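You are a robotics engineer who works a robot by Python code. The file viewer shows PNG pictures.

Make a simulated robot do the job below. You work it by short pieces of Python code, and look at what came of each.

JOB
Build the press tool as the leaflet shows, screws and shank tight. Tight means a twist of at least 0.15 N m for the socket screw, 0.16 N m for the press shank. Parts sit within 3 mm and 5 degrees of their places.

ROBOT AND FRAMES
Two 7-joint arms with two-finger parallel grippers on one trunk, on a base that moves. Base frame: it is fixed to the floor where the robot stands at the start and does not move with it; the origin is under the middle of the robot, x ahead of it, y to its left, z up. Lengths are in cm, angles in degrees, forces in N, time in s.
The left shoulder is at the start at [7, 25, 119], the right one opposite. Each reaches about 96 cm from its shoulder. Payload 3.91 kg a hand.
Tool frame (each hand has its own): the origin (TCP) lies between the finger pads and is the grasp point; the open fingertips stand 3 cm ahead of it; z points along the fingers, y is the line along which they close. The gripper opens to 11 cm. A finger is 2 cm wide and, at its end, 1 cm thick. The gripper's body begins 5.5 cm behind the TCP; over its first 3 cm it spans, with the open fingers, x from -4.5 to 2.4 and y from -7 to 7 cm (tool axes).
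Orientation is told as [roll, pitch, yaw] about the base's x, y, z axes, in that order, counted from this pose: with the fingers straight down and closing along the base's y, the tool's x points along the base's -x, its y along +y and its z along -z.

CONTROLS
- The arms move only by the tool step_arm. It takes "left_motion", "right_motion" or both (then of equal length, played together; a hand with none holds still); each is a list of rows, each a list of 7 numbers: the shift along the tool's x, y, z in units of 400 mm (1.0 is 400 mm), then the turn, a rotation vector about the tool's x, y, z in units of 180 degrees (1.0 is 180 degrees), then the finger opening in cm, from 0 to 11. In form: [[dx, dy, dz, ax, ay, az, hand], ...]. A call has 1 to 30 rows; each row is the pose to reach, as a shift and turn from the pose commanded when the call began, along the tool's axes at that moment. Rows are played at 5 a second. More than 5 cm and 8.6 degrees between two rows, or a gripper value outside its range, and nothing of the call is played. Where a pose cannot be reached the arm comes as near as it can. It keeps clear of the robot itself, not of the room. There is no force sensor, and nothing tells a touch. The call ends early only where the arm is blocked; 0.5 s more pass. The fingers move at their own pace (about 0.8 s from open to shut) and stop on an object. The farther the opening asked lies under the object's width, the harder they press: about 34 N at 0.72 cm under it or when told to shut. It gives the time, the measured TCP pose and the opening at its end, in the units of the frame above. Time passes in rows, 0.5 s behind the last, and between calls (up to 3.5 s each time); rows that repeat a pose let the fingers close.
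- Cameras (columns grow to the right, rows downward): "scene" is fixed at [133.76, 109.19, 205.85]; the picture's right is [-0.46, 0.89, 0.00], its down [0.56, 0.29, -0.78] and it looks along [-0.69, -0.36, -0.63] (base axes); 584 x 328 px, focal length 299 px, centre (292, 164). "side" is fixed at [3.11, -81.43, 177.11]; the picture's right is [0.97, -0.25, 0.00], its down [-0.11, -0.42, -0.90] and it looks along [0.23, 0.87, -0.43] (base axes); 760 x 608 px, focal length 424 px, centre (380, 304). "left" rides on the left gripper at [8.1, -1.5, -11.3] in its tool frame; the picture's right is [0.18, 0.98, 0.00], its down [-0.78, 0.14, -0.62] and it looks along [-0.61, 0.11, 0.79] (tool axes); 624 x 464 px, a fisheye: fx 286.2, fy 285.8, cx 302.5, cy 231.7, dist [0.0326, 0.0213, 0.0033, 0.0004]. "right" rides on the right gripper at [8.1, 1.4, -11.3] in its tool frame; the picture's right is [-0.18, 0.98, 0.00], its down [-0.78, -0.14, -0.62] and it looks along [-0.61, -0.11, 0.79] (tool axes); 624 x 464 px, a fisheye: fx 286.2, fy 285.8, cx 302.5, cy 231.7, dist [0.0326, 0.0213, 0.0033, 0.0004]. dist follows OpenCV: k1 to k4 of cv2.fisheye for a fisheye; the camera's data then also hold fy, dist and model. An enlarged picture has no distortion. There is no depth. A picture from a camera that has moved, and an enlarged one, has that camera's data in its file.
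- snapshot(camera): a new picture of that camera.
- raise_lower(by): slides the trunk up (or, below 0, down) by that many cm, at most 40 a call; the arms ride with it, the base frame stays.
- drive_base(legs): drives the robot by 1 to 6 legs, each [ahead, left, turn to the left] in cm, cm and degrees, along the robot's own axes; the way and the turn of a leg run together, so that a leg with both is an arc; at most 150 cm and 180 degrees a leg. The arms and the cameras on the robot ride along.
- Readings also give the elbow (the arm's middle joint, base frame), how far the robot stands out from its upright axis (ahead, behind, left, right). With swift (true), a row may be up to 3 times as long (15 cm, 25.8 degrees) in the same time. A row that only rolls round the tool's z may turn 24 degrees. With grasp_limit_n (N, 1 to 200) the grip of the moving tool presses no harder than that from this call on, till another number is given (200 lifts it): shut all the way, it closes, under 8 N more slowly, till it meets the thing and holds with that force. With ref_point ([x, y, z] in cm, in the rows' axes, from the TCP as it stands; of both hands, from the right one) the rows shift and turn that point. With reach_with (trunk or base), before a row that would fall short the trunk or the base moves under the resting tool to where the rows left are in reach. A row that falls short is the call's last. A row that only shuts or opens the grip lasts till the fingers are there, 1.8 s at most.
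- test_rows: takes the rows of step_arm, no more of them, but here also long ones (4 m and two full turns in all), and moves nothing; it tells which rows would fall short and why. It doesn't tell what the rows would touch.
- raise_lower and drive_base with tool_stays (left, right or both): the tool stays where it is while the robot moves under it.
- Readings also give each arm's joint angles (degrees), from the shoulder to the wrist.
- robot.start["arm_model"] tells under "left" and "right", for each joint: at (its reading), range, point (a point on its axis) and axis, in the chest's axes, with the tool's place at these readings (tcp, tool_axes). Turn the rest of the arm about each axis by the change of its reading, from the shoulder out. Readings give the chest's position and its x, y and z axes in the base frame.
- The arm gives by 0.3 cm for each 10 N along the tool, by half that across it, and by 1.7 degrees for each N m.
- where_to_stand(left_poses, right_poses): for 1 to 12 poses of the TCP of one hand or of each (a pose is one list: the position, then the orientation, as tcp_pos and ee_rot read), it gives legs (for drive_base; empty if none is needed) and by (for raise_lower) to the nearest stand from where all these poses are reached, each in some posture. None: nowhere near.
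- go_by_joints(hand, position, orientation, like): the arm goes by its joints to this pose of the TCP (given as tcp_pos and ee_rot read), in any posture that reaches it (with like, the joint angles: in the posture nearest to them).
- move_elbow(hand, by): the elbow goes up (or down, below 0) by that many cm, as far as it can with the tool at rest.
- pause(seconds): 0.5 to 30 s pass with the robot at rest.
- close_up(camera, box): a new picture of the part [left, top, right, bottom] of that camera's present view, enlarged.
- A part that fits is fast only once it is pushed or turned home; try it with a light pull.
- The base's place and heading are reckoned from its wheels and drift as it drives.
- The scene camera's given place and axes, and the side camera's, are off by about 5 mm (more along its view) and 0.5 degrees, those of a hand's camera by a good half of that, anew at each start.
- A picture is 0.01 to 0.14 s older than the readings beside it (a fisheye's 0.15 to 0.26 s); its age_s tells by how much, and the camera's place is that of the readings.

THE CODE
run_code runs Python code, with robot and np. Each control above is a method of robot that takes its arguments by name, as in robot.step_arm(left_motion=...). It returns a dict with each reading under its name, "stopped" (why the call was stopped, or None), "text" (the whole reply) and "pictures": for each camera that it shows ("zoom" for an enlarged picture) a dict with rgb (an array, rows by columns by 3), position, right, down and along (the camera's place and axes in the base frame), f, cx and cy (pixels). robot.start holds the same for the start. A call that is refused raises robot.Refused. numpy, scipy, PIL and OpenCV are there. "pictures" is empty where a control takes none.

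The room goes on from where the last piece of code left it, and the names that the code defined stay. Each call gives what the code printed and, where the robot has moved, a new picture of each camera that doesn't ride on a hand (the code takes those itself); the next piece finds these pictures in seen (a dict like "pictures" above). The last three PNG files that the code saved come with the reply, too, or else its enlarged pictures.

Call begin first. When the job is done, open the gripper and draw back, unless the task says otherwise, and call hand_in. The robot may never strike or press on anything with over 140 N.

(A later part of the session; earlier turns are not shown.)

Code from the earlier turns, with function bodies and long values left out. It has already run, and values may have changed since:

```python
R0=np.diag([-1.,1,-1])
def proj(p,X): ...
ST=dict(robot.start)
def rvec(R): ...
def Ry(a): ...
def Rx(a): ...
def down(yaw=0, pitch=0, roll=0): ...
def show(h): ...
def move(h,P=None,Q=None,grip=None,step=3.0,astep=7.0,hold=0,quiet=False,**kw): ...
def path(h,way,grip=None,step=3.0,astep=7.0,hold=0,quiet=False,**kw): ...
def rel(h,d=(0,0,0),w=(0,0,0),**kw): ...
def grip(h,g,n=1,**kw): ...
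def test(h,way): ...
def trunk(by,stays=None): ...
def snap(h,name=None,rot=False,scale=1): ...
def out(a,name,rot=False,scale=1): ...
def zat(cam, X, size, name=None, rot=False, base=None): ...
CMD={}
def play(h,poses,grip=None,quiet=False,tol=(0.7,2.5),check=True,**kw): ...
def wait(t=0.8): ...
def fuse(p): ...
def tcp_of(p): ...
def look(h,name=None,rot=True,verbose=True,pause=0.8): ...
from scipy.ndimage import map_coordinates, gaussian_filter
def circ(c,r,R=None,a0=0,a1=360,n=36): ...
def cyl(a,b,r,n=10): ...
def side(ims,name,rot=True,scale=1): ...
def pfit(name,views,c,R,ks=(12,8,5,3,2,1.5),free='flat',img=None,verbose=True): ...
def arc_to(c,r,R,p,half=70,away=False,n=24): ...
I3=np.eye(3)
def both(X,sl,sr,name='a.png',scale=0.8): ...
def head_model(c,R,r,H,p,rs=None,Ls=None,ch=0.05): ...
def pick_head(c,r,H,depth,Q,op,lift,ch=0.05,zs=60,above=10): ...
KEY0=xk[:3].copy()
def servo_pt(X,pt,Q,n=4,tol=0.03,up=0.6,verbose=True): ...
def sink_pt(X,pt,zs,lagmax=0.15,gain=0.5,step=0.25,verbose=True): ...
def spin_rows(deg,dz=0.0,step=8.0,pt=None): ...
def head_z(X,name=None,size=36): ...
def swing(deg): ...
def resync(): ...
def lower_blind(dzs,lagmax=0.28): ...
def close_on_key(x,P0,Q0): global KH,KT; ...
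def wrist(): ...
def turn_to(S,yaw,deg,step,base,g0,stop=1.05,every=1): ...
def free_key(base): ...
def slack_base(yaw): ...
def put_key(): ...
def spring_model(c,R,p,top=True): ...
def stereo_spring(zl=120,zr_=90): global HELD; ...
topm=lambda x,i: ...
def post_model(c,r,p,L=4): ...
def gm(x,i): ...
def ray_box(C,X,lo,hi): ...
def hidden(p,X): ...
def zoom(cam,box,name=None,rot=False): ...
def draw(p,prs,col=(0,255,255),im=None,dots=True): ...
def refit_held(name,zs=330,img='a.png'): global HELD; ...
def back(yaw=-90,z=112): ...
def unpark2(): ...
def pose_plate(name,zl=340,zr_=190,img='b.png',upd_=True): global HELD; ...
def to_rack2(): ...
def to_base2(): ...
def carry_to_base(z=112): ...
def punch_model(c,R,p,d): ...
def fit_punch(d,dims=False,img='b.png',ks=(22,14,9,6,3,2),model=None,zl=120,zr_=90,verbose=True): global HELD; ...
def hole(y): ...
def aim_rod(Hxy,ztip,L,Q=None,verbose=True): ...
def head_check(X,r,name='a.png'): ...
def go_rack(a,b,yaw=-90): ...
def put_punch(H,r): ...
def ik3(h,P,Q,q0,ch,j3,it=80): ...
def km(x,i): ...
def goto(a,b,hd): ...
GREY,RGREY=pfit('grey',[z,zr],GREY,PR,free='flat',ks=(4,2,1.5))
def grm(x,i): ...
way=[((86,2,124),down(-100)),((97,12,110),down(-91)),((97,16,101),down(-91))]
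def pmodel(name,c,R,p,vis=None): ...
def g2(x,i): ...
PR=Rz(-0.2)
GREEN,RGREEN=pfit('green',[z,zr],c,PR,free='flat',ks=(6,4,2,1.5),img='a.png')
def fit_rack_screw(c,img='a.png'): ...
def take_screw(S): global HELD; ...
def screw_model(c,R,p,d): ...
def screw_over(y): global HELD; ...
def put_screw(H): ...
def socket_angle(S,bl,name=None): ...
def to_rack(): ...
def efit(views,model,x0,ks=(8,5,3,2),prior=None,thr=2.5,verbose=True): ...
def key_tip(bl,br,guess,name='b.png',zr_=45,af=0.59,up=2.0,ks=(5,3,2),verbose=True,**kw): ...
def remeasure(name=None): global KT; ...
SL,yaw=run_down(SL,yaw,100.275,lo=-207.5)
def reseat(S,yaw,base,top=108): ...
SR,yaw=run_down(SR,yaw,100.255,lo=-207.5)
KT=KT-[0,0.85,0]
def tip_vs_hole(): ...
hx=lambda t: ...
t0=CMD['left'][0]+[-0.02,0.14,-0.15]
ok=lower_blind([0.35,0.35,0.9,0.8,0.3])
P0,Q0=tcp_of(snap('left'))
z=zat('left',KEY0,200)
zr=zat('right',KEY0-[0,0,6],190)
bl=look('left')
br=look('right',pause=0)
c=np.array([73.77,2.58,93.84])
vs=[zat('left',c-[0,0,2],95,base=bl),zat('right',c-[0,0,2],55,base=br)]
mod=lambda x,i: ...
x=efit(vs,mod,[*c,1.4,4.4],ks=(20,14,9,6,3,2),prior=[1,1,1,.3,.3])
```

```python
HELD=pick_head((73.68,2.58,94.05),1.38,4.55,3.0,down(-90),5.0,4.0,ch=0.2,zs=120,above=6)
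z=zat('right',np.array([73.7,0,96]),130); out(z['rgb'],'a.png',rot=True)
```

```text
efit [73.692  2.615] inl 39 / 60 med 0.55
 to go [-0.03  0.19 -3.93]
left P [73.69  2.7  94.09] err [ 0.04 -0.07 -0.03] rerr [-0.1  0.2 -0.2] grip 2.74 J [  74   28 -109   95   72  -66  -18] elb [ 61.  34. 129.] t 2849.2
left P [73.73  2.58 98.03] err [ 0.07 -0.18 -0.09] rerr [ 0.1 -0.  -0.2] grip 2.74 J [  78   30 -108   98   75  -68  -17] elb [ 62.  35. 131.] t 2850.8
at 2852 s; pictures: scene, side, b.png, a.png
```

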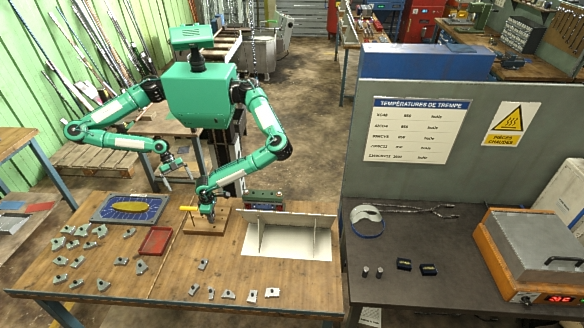

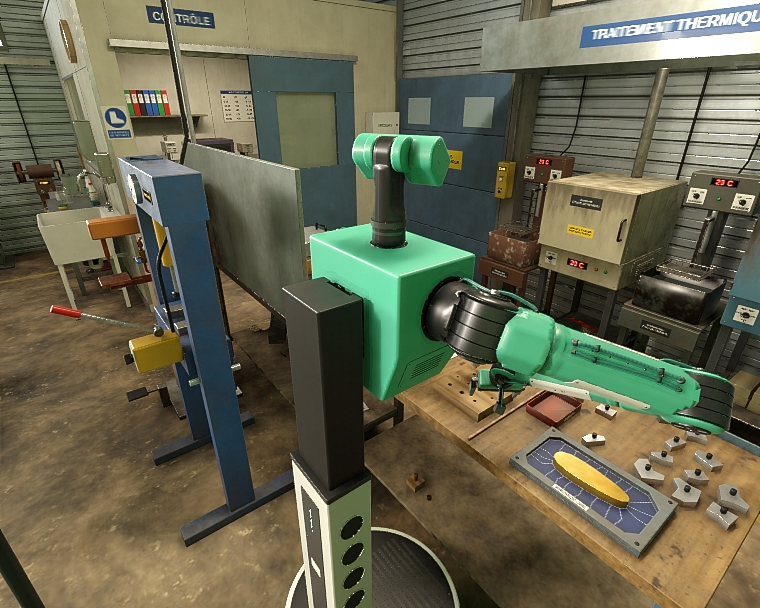

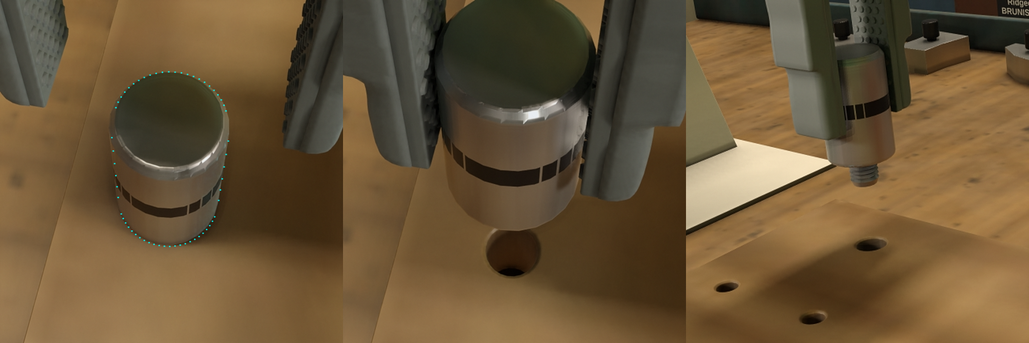

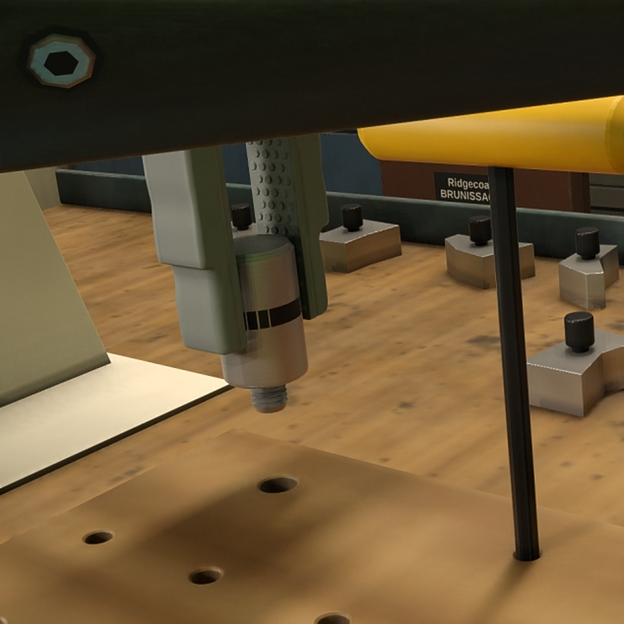

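```python
P=CMD['left'][0]; move('left',(P[0]-1,P[1]+1,106),step=1.5,quiet=True); carry_to_base(112)
move('left',(58.9,25.2,108),step=1.5,quiet=True); swing(185); resync()
HELD=(HELD[0],down(95).T)
def shank_model(c,R,p,d):
    r,H,rs,L=d; m=head_model(c,R,r,H,p,ch=0.2)
    if p['cam']=='right': m+=[cyl(c-R[:,2]*(H+0.55),c-R[:,2]*(L-0.2),rs,8),arc_to(c-R[:,2]*(L-0.02),rs-0.13,R,p,half=50)]
    return m
c,R,dSh=fit_punch([1.38,4.55,.58,5.75],dims=True,model=shank_model,zl=135,zr_=90,img='a.png'); show('left')
```

```text
efit [ 0.081 -0.05   0.017  2.754  1.506  0.035 -0.084  0.078 -0.021] inl 102 / 144 med 0.42
 top [ 58.992  25.223 108.043] tip [ 58.844  25.478 102.322] lean [ 1.484 -2.544] held [ 0.057 -0.036 -0.017] dims [1.415 4.466 0.658 5.729]
left P [ 58.96  25.3  108.12] err [0.01 0.03 0.1 ] rerr [-0.1 -0.  -0. ] grip 2.74 J [  79   75 -101  132   73  -76  154] elb [ 39.  55. 137.] t 2866.8
at 2867 s; pictures: scene, side, a.png
```

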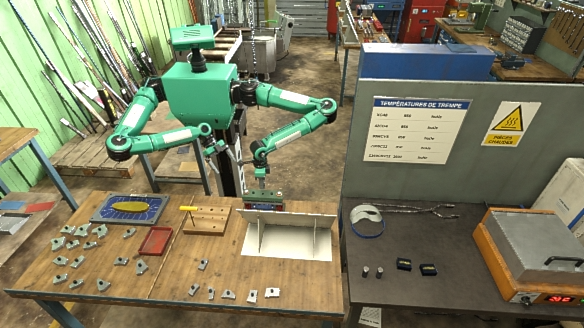

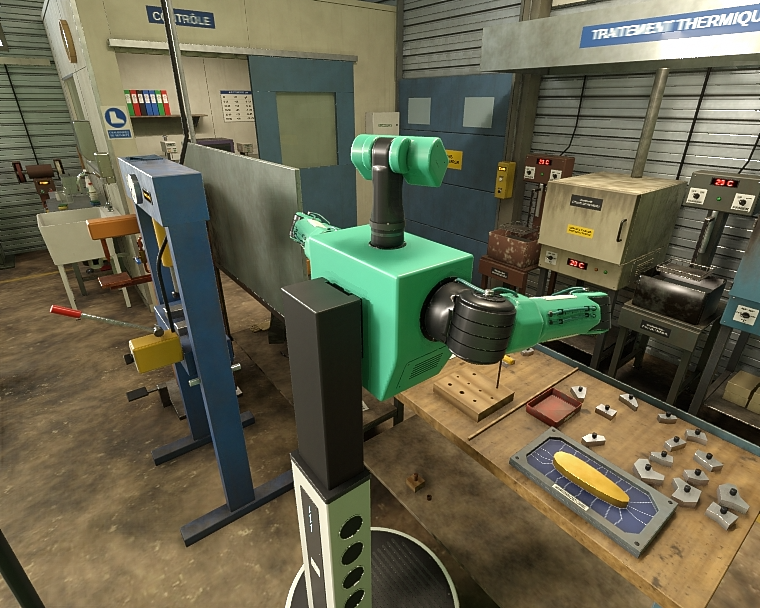

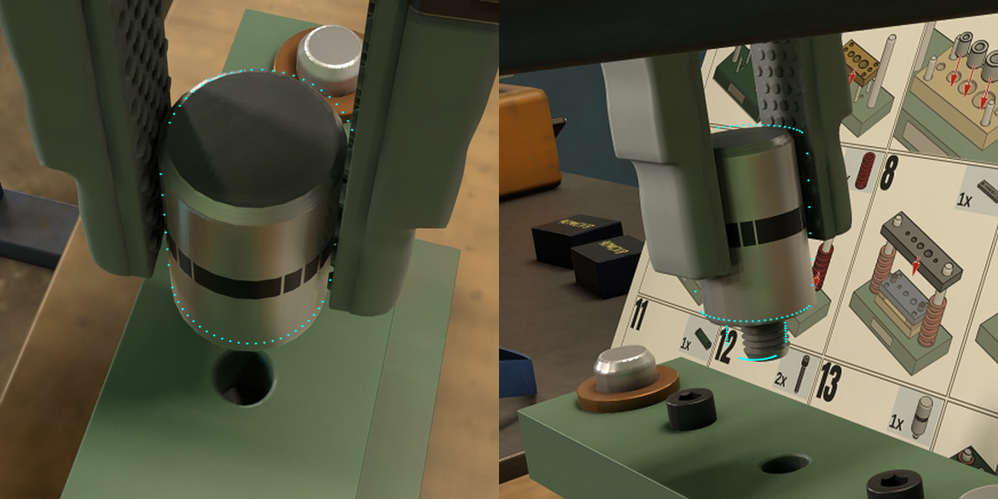

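```python
def shank_model(c,R,p,d):
    H,b1,b2,rs,L=d; z=R[:,2]; r=1.39; m=[arc_to(c,r-0.2,R,p,half=60,away=True),arc_to(c-z*b1,r,R,p,half=65,n=30),arc_to(c-z*b2,r,R,p,half=65,n=30),arc_to(c-z*H,r,R,p,half=65,n=30),cyl(c-z*.3,c-z*(H-.1),r,14)]
    if p['cam']=='right': m+=[cyl(c-z*(H+0.6),c-z*(L-0.2),rs,8),arc_to(c-z*(L-0.02),rs-0.13,R,p,half=50)]
    return m
def fit_shank(d,dims=False,img='a.png',ks=(14,9,6,3,2),tp=1.0):
    global HELD
    bl=look('left',verbose=False,pause=0.5); br=look('right',pause=0,verbose=False); P0,Q0=tcp_of(bl); h0=np.array(HELD[0]); d=np.array(d,float); c=P0+Q0@h0
    vs=[zat('left',c-[0,0,2.6],135,base=bl),zat('right',c-[0,0,2.8],90,base=br)]
    get=lambda x:(P0+Q0@(h0+x[:3]),Q0@Ry(x[3])@Rx(x[4])@R0.T)
    mod=lambda x,i:shank_model(*get(x),vs[i],d+(x[5:] if dims else 0))
    x=efit(vs,mod,np.zeros(5+5*dims),ks=ks,prior=[1,.03,1,tp,.15]+[.2]*5*dims); c,R=get(x); im=[draw(p,mod(x,i)) for i,p in enumerate(vs)]
    HELD=(Q0.T@(c-P0),Q0.T@R); d=d+(x[5:] if dims else 0)
    print(' top',c.round(3),'tip',(c-R[:,2]*d[-1]).round(3),'lean',R[:2,2].round(4)*57.3,'held',HELD[0].round(3),'dims',d.round(3))
    if img: side(im,img)
    return c,R,d
HELD=(np.array([0,0.04,0.]),R0.T); c,R,dSh=fit_shank([4.6,2.15,2.75,.53,5.8],dims=True,tp=.3)
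```

```text
efit [-0.112  0.015  0.066 -0.144 -0.053 -0.204  0.26  -0.339  0.044 -0.139] inl 247 / 283 med 0.28
 top [ 58.885  25.383 107.958] tip [ 58.88   25.376 102.298] lean [0.046 0.069] held [-0.112  0.055  0.066] dims [4.396 2.41  2.411 0.574 5.661]
at 2867 s; pictures: scene, side, a.png
```

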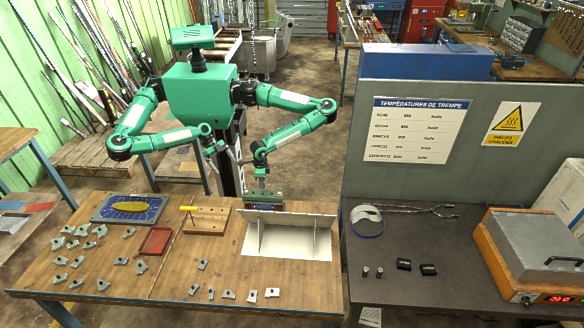

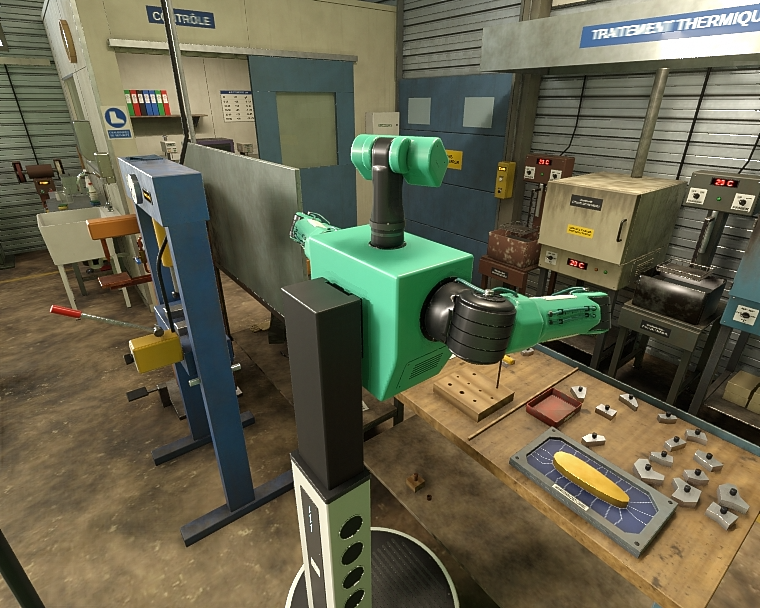

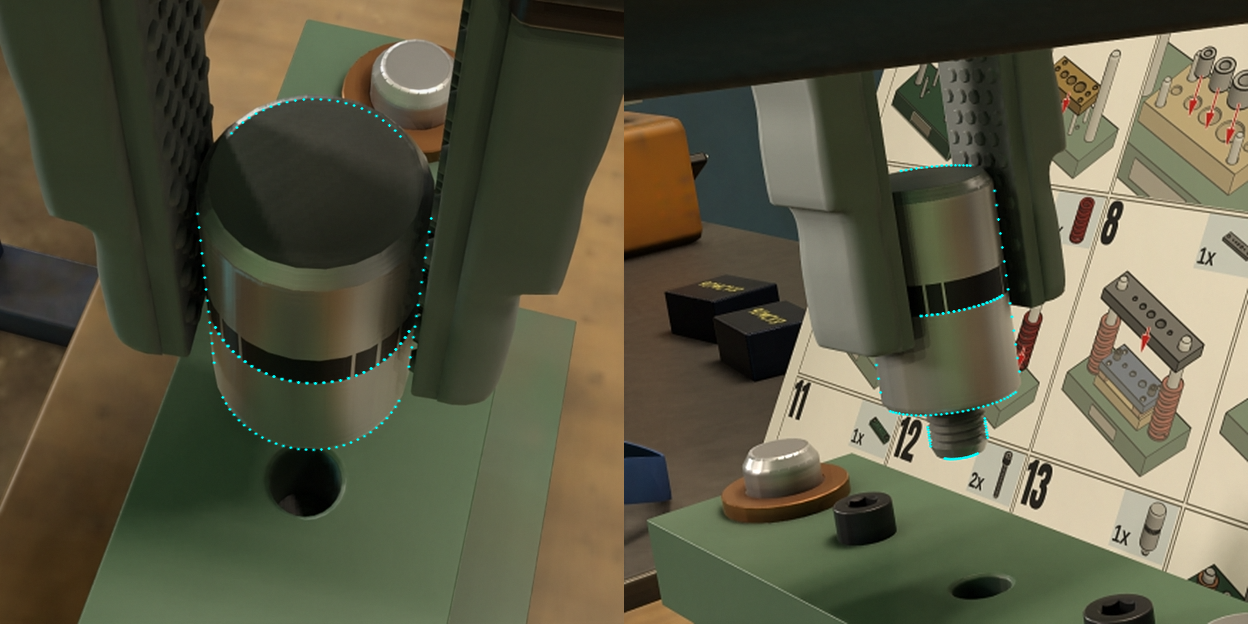

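```python
dSh=np.array([4.4,1.8,2.41,.575,5.66]); c,R,_=fit_shank(dSh,img=None,ks=(6,3,2),tp=.3)
bl=look('left',verbose=False,pause=0); br=look('right',pause=0,verbose=False); vs=[zat('left',GREEN,50,base=bl),zat('right',GREEN,36,base=br)]
x=efit(vs,lambda x,i:[circ([x[0],x[1],GREEN[2]],x[2])],[*GREEN[:2],.648],ks=(10,6,3,2),prior=[1,1,.03]); side([draw(p,[circ([x[0],x[1],GREEN[2]],x[2])]) for p in vs],'b.png',scale=0.5)
HC=np.r_[(x[:2]+GREEN[:2])/2,GREEN[2]]; SP=HELD[0]+[0,0,5.66]; print(HC,SP)
servo_pt(HC+[0,0,0.35],SP,down(95))
t0,lag,b=sink_pt(HC,SP,HC[2]-np.array([0.0,0.15,0.3,0.45,0.6]),lagmax=0.13,step=0.15); z,zr=both(HC+[0,0,1.5],120,60)
```

```text
efit [ 0.011  0.002  0.002 -0.355 -0.029] inl 241 / 283 med 0.38
 top [ 58.883  25.372 107.957] tip [ 58.879  25.386 102.297] lean [ 0.04  -0.143] held [-0.101  0.058  0.068] dims [4.4   1.8   2.41  0.575 5.66 ]
 efit [58.837 25.248  0.618] inl 52 / 72 med 0.47
[58.85  25.236 99.419] [-0.101  0.058  5.728]
  tip err [-0.034 -0.114 -2.527] [0.21 0.01 0.19]
  tip err [-0.04   0.007 -0.018] [0.22 0.   0.18]
  tip err [-0.02  -0.031  0.066] [0.2  0.02 0.18]
  tip err [-0.123  0.039  0.004] [0.2  0.01 0.17]
  tip err [ 0.028  0.028 -0.037] [0.21 0.02 0.19]
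  z 99.42 at 99.37 lag -0.05 xy [-0.042 -0.   ] grip 2.74
  z 99.27 at 99.29 lag 0.02 xy [-0.067 -0.011] grip 2.74
  z 99.12 at 99.09 lag -0.02 xy [-0.045 -0.002] grip 2.74
  z 98.97 at 98.96 lag -0.01 xy [-0.016 -0.022] grip 2.75
  z 98.82 at 98.96 lag 0.14 xy [-0.016 -0.022] grip 2.75
at 2882 s; pictures: scene, side, b.png, a.png
```

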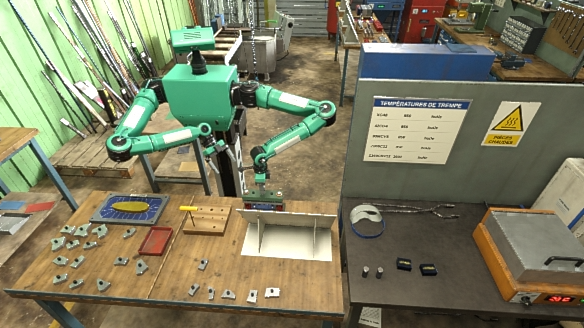

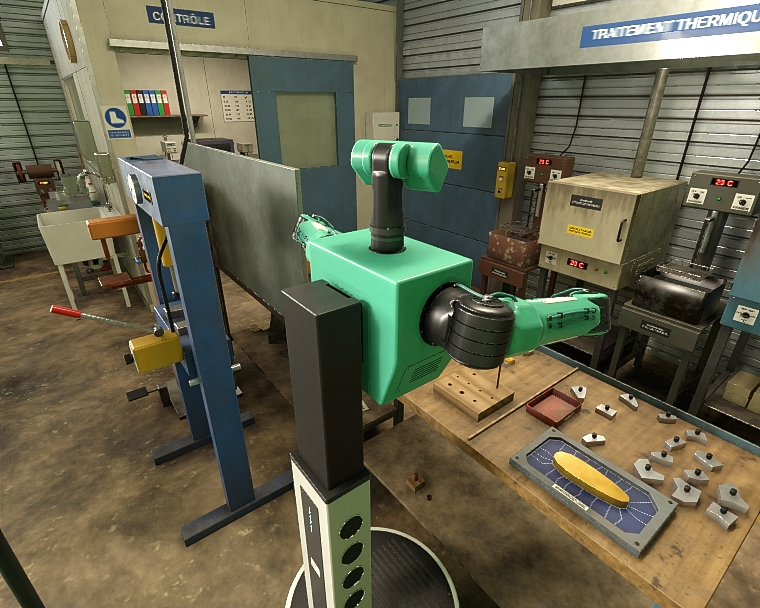

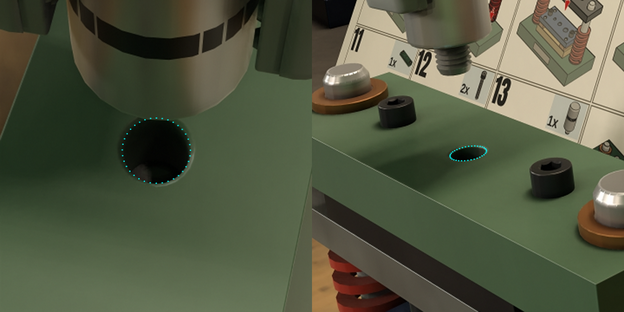

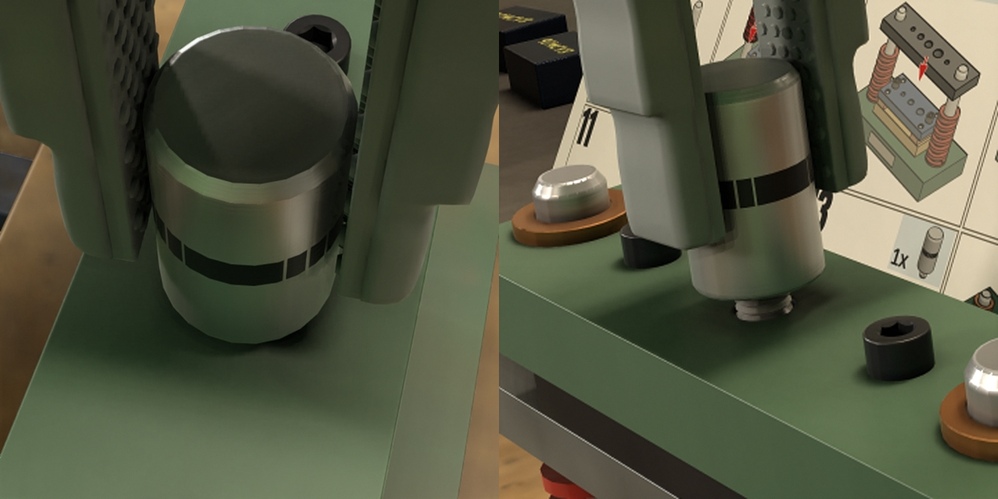

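```python
PS=0.175
def sspin(deg,step=6.0,e=(0,0,0),**kw): play('left',[(P+np.array(e),Q) for P,Q in spin_rows(deg,deg/360*PS,step,pt=SP)],quiet=True,**kw)
def sstate():
    b=look('left',verbose=False,pause=0.6); P0,Q0=tcp_of(b); return rvec(Q0@CMD['left'][1].T)[2],P0+Q0@SP,ST['left_grip_width']
yaw=95; print(sstate())
for d in (30,60,70,70,70):
    l,t,g=sstate(); e=np.clip((HC-t)*0.5,-.03,.03); e[2]=0
    sspin(-d,e=e); yaw-=d; l,t,g=sstate(); print('yaw',yaw,'twist %.2f'%l,'tip',(t-HC).round(3),'cmd z %.3f'%(CMD['left'][0][2]-SP[2]-HC[2]),'grip',g)
    if l>0.9: break
z,zr=both(HC+[0,0,1.5],120,60)
```

```text
(np.float64(0.005711099515964973), array([58.835, 25.214, 98.957]), 2.75)
yaw 65 twist 0.25 tip [-0.029 -0.011 -0.505] cmd z -0.615 grip 2.75
yaw 5 twist 0.07 tip [-0.016  0.042 -0.528] cmd z -0.644 grip 2.75
yaw -65 twist 0.09 tip [ 0.019  0.041 -0.565] cmd z -0.678 grip 2.75
yaw -135 twist -0.12 tip [ 0.011  0.032 -0.605] cmd z -0.712 grip 2.75
yaw -205 twist -0.06 tip [-0.005 -0.016 -0.606] cmd z -0.746 grip 2.75
at 2901 s; pictures: scene, side, a.png
```

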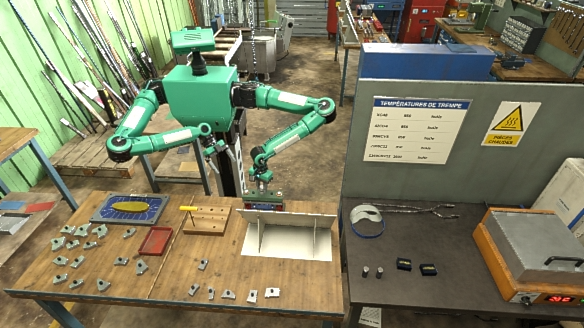

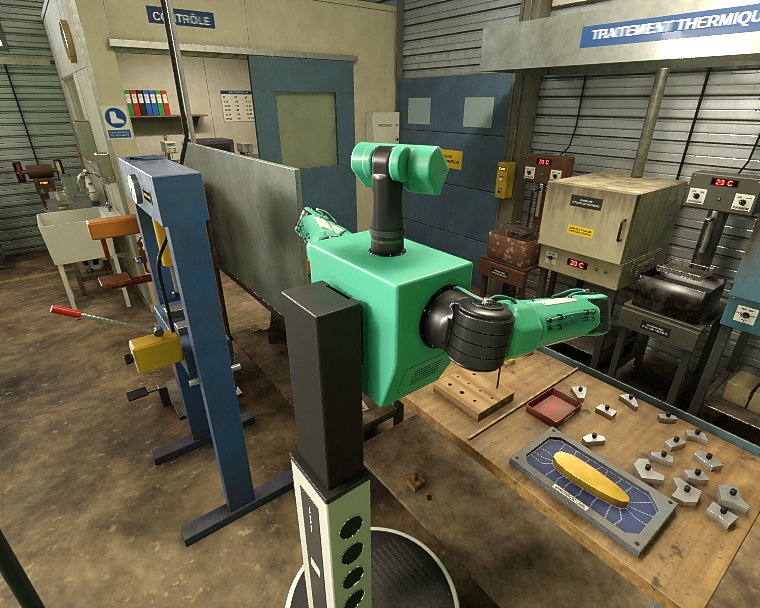

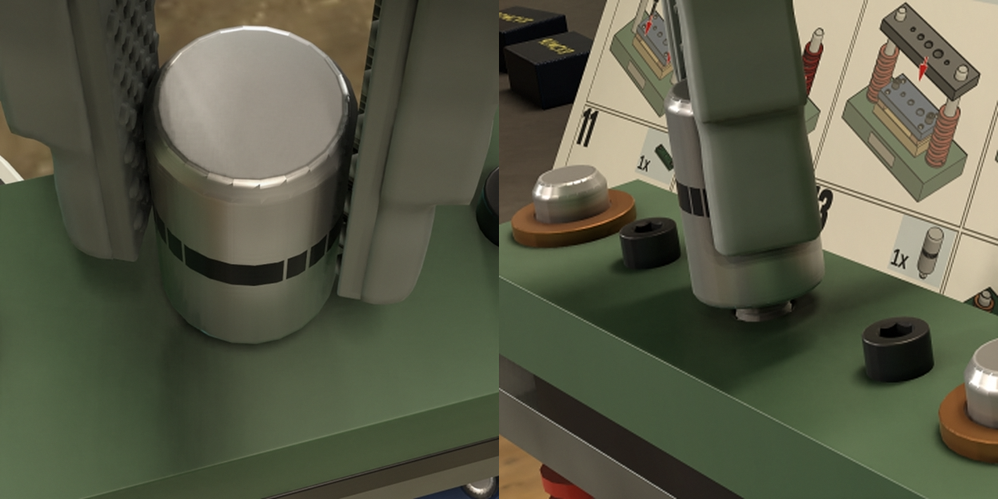

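```python
def shank_z(z0,name=None):
    br=look('right',pause=0,verbose=False); z=zat('right',np.r_[HC[:2],z0-2.6],62,base=br)
    mod=lambda x,i:shank_model(np.r_[HC[:2]+x[:2],x[2]],I3,z,dSh)[:5]
    x=efit([z],mod,[0,0,z0],ks=(8,5,3,2),prior=[.03,.03,1],verbose=False)
    if name: side([draw(z,mod(x,0))],name,scale=0.7)
    return x[2]
def regrip(yaw,ztop,new=95,unload=0.1):
    global SP
    rel('left',(0,0,unload),step=0.1,quiet=True,tol=(1,3)); grip('left',4.1,quiet=True); wait(0.5)
    swing(new-yaw); ztop=shank_z(ztop)
    servo_pt(np.r_[HC[:2],ztop+0.05],np.array([0,0.05,0.]),down(new),verbose=False,n=3,tol=0.04,up=0.5)
    grip('left',0,quiet=True); b=look('left',verbose=False,pause=0.6); P0,Q0=tcp_of(b); SP=Q0.T@(np.r_[HC[:2],ztop-5.66]-P0); 
    print(' regrip: top %.3f'%ztop,'SP',SP.round(3),'grip',ST['left_grip_width']); SP[1]=0.05
    return new,ztop
ZT=shank_z(104.47); print(ZT); TOT=300
for k in range(3):
    yaw,ZT=regrip(yaw,ZT); rel('left',(0,0,-0.06),step=0.06,quiet=True)
    for d in (100,100,100):
        sspin(-d); yaw-=d; TOT+=d; l,t,g=sstate(); print('  total',TOT,'twist %.2f'%l,'tip',(t-HC).round(3),'grip',g)
        assert l<0.8
    ZT-=300/360*PS
ZT=shank_z(ZT,'a.png'); print(ZT)
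```

```text
104.43211836249141
 regrip: top 104.444 SP [0.016 0.063 5.693] grip 2.7
  total 400 twist 0.08 tip [ 0.02   0.023 -0.709] grip 2.7
  total 500 twist -0.18 tip [-0.01   0.016 -0.781] grip 2.7
  total 600 twist 0.03 tip [ 0.002 -0.    -0.788] grip 2.7
 regrip: top 104.292 SP [0.023 0.055 5.768] grip 2.73
  total 700 twist 0.15 tip [ 0.013  0.025 -0.855] grip 2.73
  total 800 twist -0.06 tip [-0.017  0.013 -0.93 ] grip 2.73
  total 900 twist -0.08 tip [ 0.016  0.017 -0.94 ] grip 2.73
 regrip: top 104.150 SP [0.068 0.024 5.761] grip 2.75
  total 1000 twist -0.05 tip [-0.033  0.026 -0.981] grip 2.75
  total 1100 twist 0.05 tip [-0.019  0.01  -1.067] grip 2.75
  total 1200 twist -0.01 tip [-0.007  0.001 -1.072] grip 2.75
104.00060127801868
at 2970 s; pictures: scene, side, a.png
```

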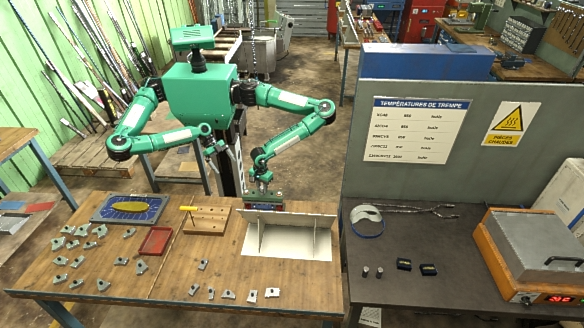

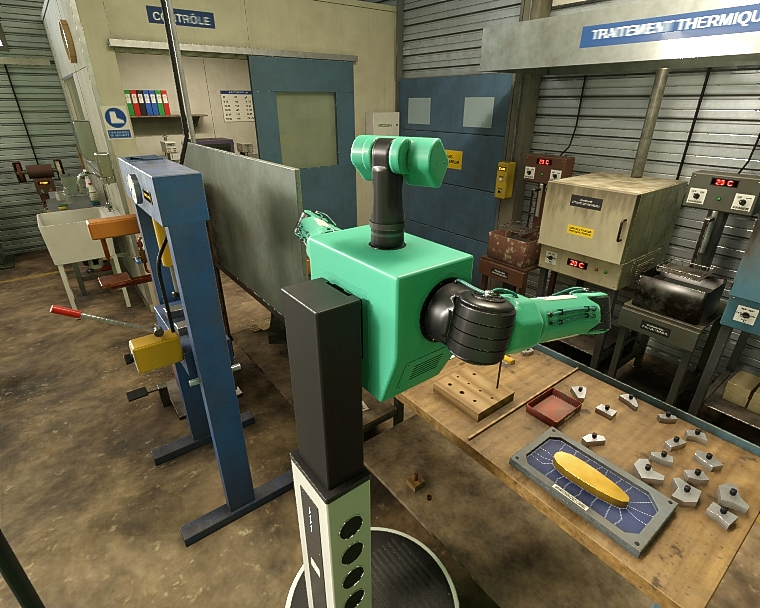

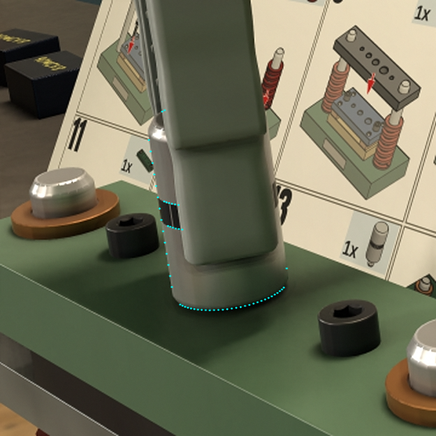

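```python
def band_sig(b):
    # brightness round the band, against the angle in the hand's frame
    P0,Q0=tcp_of(b); c=P0+Q0@[SP[0],0.05,SP[2]-5.66+2.1]; z=zat('left',c,90,base=b); an=np.radians(np.arange(-70,70,0.5))
    X=c+np.c_[np.cos(an),np.sin(an),0*an]@Q0.T*1.39; uv=proj(z,X); g=np.asarray(z['rgb']).astype(float).mean(2)
    s=map_coordinates(g,[uv[:,1],uv[:,0]],order=1); return np.clip(s-gaussian_filter(s,8),0,None)
def slip(s0,s1):
    sh=np.arange(-60,61); c=[(np.roll(s1,-k)*s0)[40:-40].sum() for k in sh]; return sh[int(np.argmax(c))]*0.5
def sturn(deg,step,stop,s0,base=0.03):
    global yaw,TOT
    log=[]; done=0
    while done<deg-0.01:
        sspin(-step,step=min(5,step/2),tol=(0.9,4)); yaw-=step; TOT+=step; done+=step
        b=look('left',verbose=False,pause=0.6); P0,Q0=tcp_of(b); l=rvec(Q0@CMD['left'][1].T)[2]-base; sl=slip(s0,band_sig(b)); log.append('%.2f/%.1f'%(l,sl))
        if l>stop or abs(sl)>4: print(*log,'| firm at total',TOT,'yaw',yaw); return True
    print(*log,'| total',TOT,'yaw',yaw); return False
yaw,ZT=regrip(yaw,ZT); b=look('left',verbose=False,pause=0.5); s0=band_sig(b)
firm=sturn(300,10,0.55,s0); ZT=shank_z(ZT-0.1,'a.png'); print(ZT,firm)
```

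```text
regrip: top 104.001 SP [-0.001  0.04   5.733] grip 2.73
-0.09/0.0 -0.06/0.0 0.33/0.0 -0.12/0.0 -0.06/0.0 -0.16/0.0 -0.10/0.0 -0.19/0.0 0.06/0.0 0.02/0.0 0.02/0.0 0.14/0.0 0.15/0.0 -0.03/0.0 0.17/0.0 -0.09/0.0 0.04/0.0 0.06/0.0 0.16/0.0 -0.11/0.0 0.21/0.0 0.13/0.0 0.62/0.0 | firm at total 1430 yaw -135
103.88074161936986 True
at 3014 s; pictures: scene, side, a.png
```

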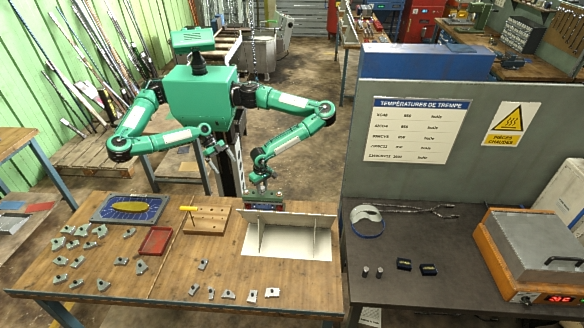

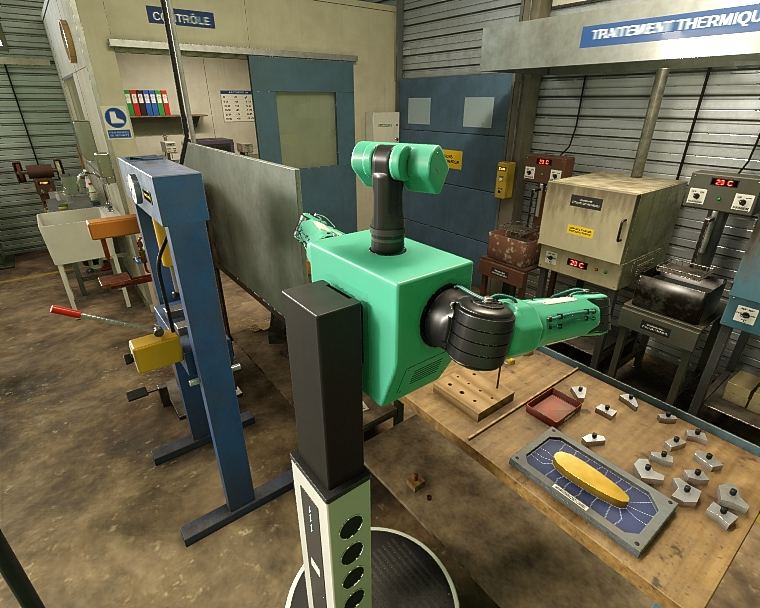

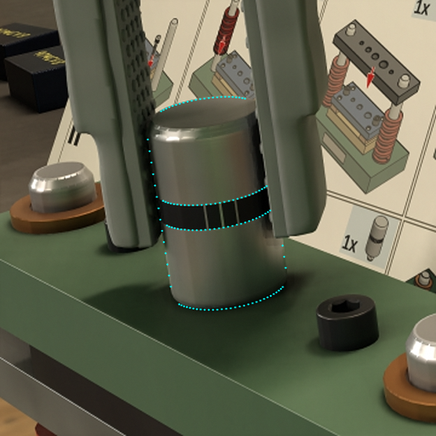

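```python
firm=sturn(66,3,0.95,s0); ZT=shank_z(ZT,'a.png'); print(ZT,firm); show('left')
```

```text
0.58/0.0 0.57/0.0 0.52/0.0 1.04/0.0 | firm at total 1442 yaw -147
103.88199478536453 True
left P [ 58.92  25.24 104.03] err [ 0.16 -0.08  0.06] rerr [0.1 0.2 1.2] grip 2.73 J [  85   73 -113  131   70  -71  -84] elb [ 40.  54. 136.] t 3019.4
at 3019 s; pictures: scene, side, a.png
```

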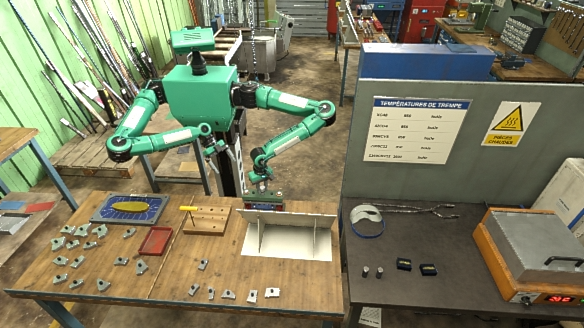

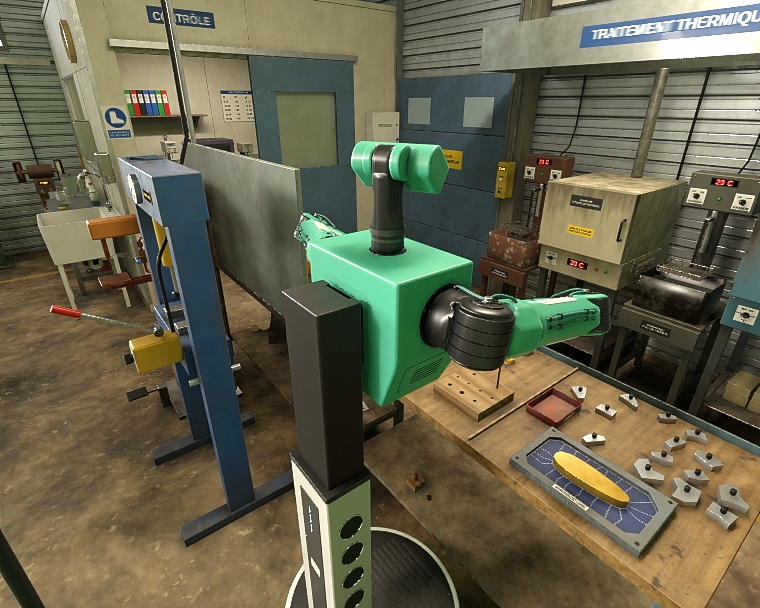

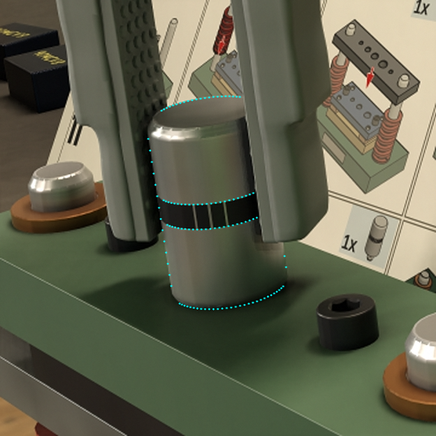

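```python
firm=sturn(9,1.5,1.3,s0); ZT=shank_z(ZT,'a.png'); print(ZT,firm); show('left')
```

```text
0.95/-1.5 0.86/-3.5 0.74/-5.5 | firm at total 1446.5 yaw -151.5
103.87233085172507 True
left P [ 58.85  25.12 104.11] err [ 0.08 -0.21  0.15] rerr [ 0.1 -0.2  0.9] grip 2.71 J [  85   73 -113  131   69  -70  -89] elb [ 40.  54. 136.] t 3023.0
at 3023 s; pictures: scene, side, a.png
```

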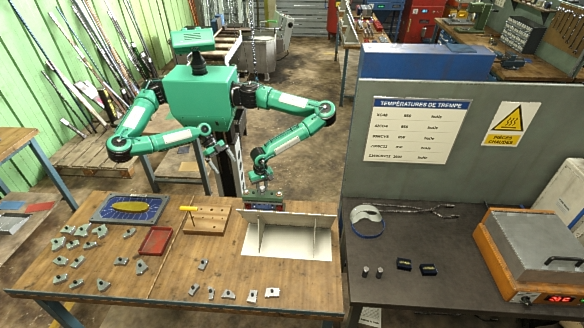

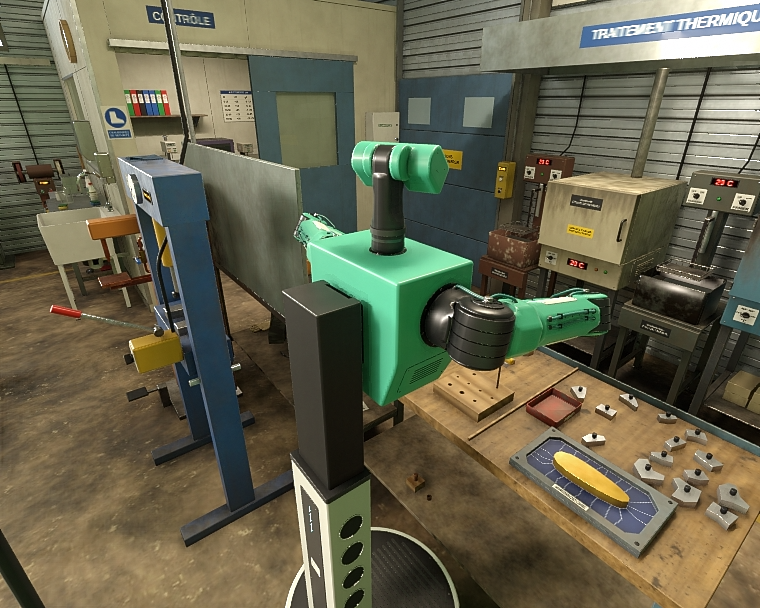

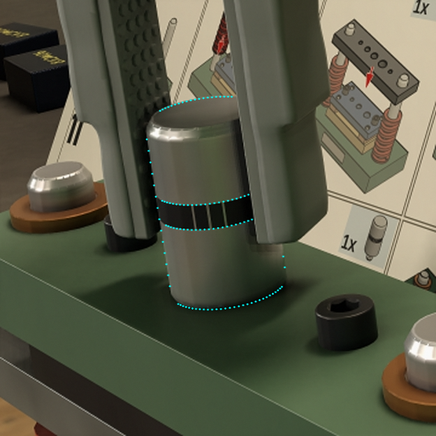

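```python
grip('left',5.0,quiet=True); wait(0.6); rel('left',(0,0,6),step=0.8,quiet=True); swing(-90-yaw); resync(); move('left',(59,23,113),down(-90),step=1.5,grip=9,quiet=True)
bl=look('left',verbose=False); br=look('right',pause=0,verbose=False)
z=zat('left',GREEN,280,base=bl); zr=zat('right',GREEN-[0,0,4],175,base=br); side([z,zr],'a.png')
g,_=pfit('green',[z,zr],GREEN,PR,free='all',ks=(4,2,1.5)); g2_,_=pfit('grey',[zr],GREY,PR,free='flat',ks=(3,2,1.5))
print('shank top',shank_z(103.88),'screws',head_z(np.r_[SL[:2],100.22])[0],head_z(np.r_[SR[:2],100.22])[0])
```

```text
efit [-0.013  0.012 -0.008  0.082  0.248 -0.307] inl 475 / 704 med 0.46
  green [58.849 25.235 99.41 ] [ 0.08  0.25 -0.51]
 efit [-0.099 -0.181  0.106 -0.468] inl 115 / 372 med 0.46
  grey [58.784 25.043 96.331] [ 0.    0.   -0.67]
shank top 103.88335749007791 screws 100.24625586609727 100.21455793617363
at 3031 s; pictures: scene, side, a.png
```

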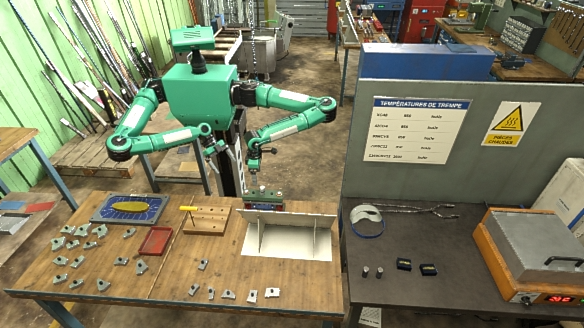

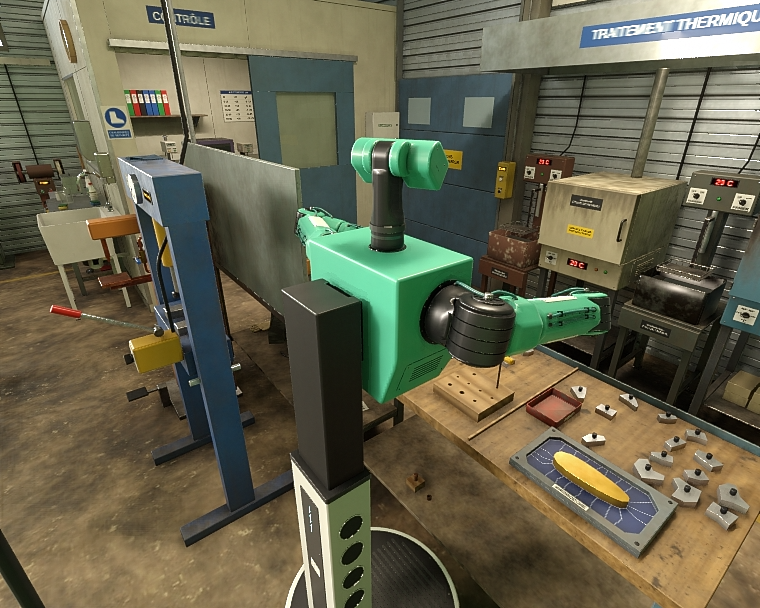

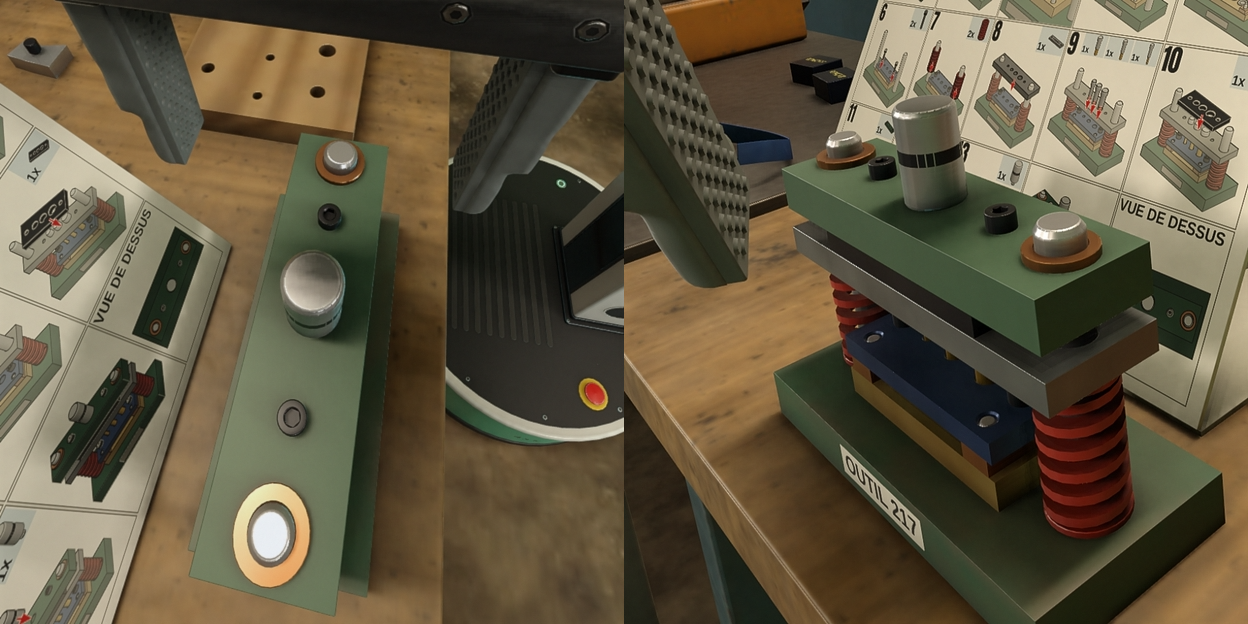

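```python
move('left',(62,30,116),down(-90),step=2,quiet=True); trunk(-8,stays='left')
P=CMD['right'][0]; print(test('right',[((48,4,97),CMD['right'][1])])); move('right',(48,4,97),step=1.5); wait()
br=look('right','c.png',verbose=False); z1=zat('right',np.array([58.86,25.2,95]),170,base=br); z2=zat('right',np.array([58.86,25.2,99.5]),90,base=br); side([z1,z2],'a.png')
```

```text
left P [ 61.88  29.93 116.04] err [-0.12 -0.07  0.04] rerr [-0.2  0.  -0.2] grip 9.02 J [104  80 -97 128  96 -94 -42] elb [ 35.  56. 132.] t 3033.8
right P [ 48.83   3.91 102.52] err [-0.17 -0.09  0.02] rerr [ 0.1 -0.1 -0. ] grip 11.0 J [  80    4 -110  134 -150   76  -97] elb [ 66. -34. 123.] t 3033.8
every row is in reach
right P [47.82  4.02 96.88] err [-0.18  0.02 -0.12] rerr [-0.1  0.1 -0. ] grip 11.0 J [  74    3 -116  131 -158   74  -96] elb [ 65. -34. 119.] t 3035.7
at 3037 s; pictures: scene, side, c.png, a.png
```

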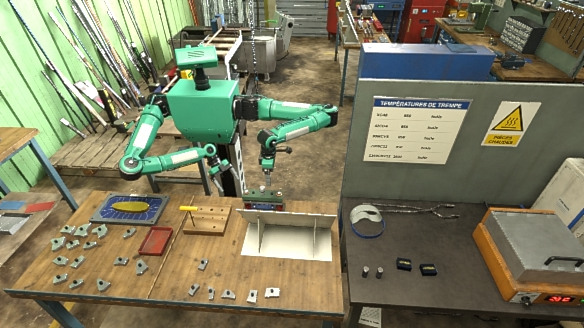

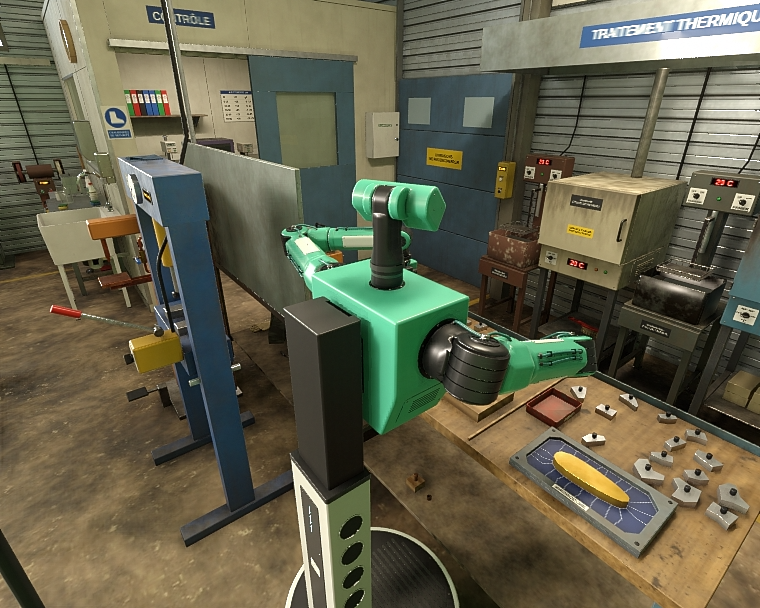

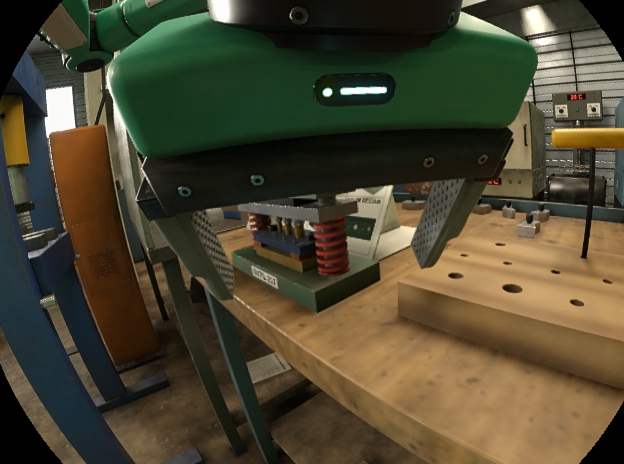

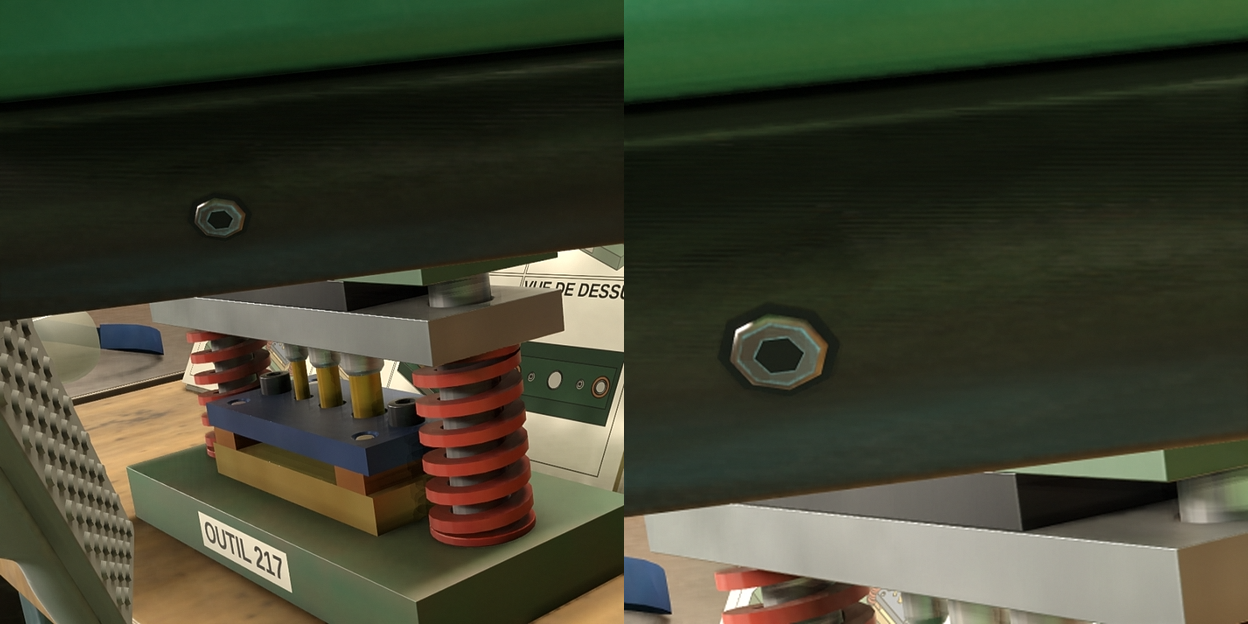

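```python
way=[((50,6,101),down(58,-48))]; print(test('right',way)); path('right',way,step=1.5,astep=4); wait()
br=look('right',verbose=False); z1=zat('right',np.array([58.86,25.2,96]),175,base=br); z2=zat('right',np.array([58.86,24.5,100]),85,base=br); side([z1,z2],'a.png')
```

```text
right hand would fall short: row 1 (row 1: joint 5 at its end (1 is at the shoulder); short by 0.7 cm and 2.0 degrees; another posture of the arm reaches the last pose; with reach_with the robot looks for a place from which the rows are in reach)
Traceback (most recent call last):
  File "code235", line 1, in <module>
    way=[((50,6,101),down(58,-48))]; print(test('right',way)); path('right',way,step=1.5,astep=4); wait()
                                                               ~~~~^^^^^^^^^^^^^^^^^^^^^^^^^^^^^^
RuntimeError: test: right hand would fall short: row 4 (row 4: joint 5 at its end (1 is at the shoulder); short by 0.8 cm and 2.0 degrees; another posture of the arm reaches the last pose; with reach_with the robot looks for a place from which the rows are in reach)
at 3037 s; pictures: scene, side
```

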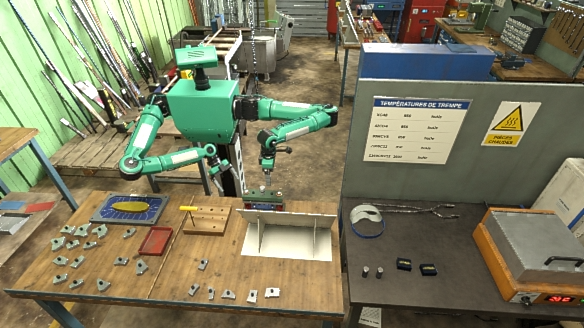

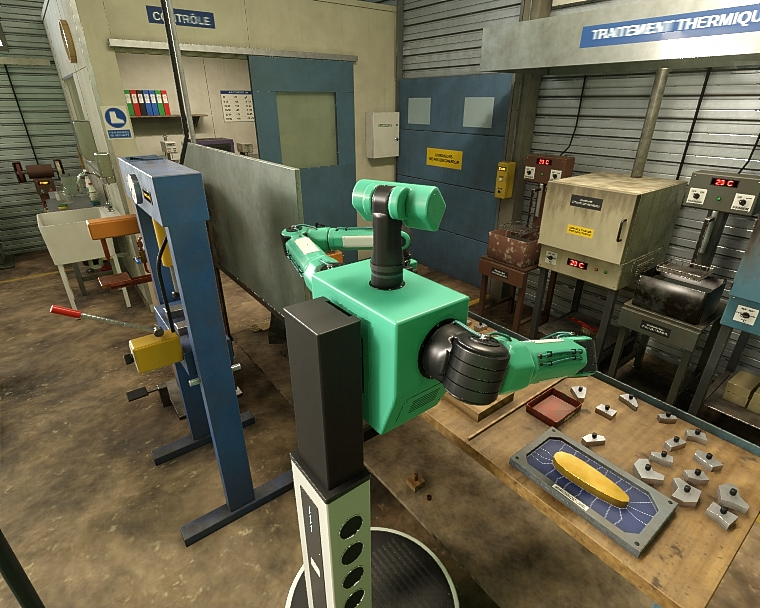

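```python
way=[((50,6,102),down(58,-43))]; print(test('right',way)); path('right',way,step=1.5,astep=4); wait()
br=look('right',verbose=False); z1=zat('right',np.array([58.86,25.2,96]),175,base=br); z2=zat('right',np.array([58.86,24.0,99.5]),90,base=br); side([z1,z2],'a.png')
```

```text
every row is in reach
right P [ 49.85   5.71 102.05] err [-0.15 -0.29  0.05] rerr [-0.2 -0.1  0. ] grip 11.0 J [  78    3 -111  132 -156   74  -96] elb [ 66. -33. 122.] t 3038.6
at 3040 s; pictures: scene, side, a.png
```

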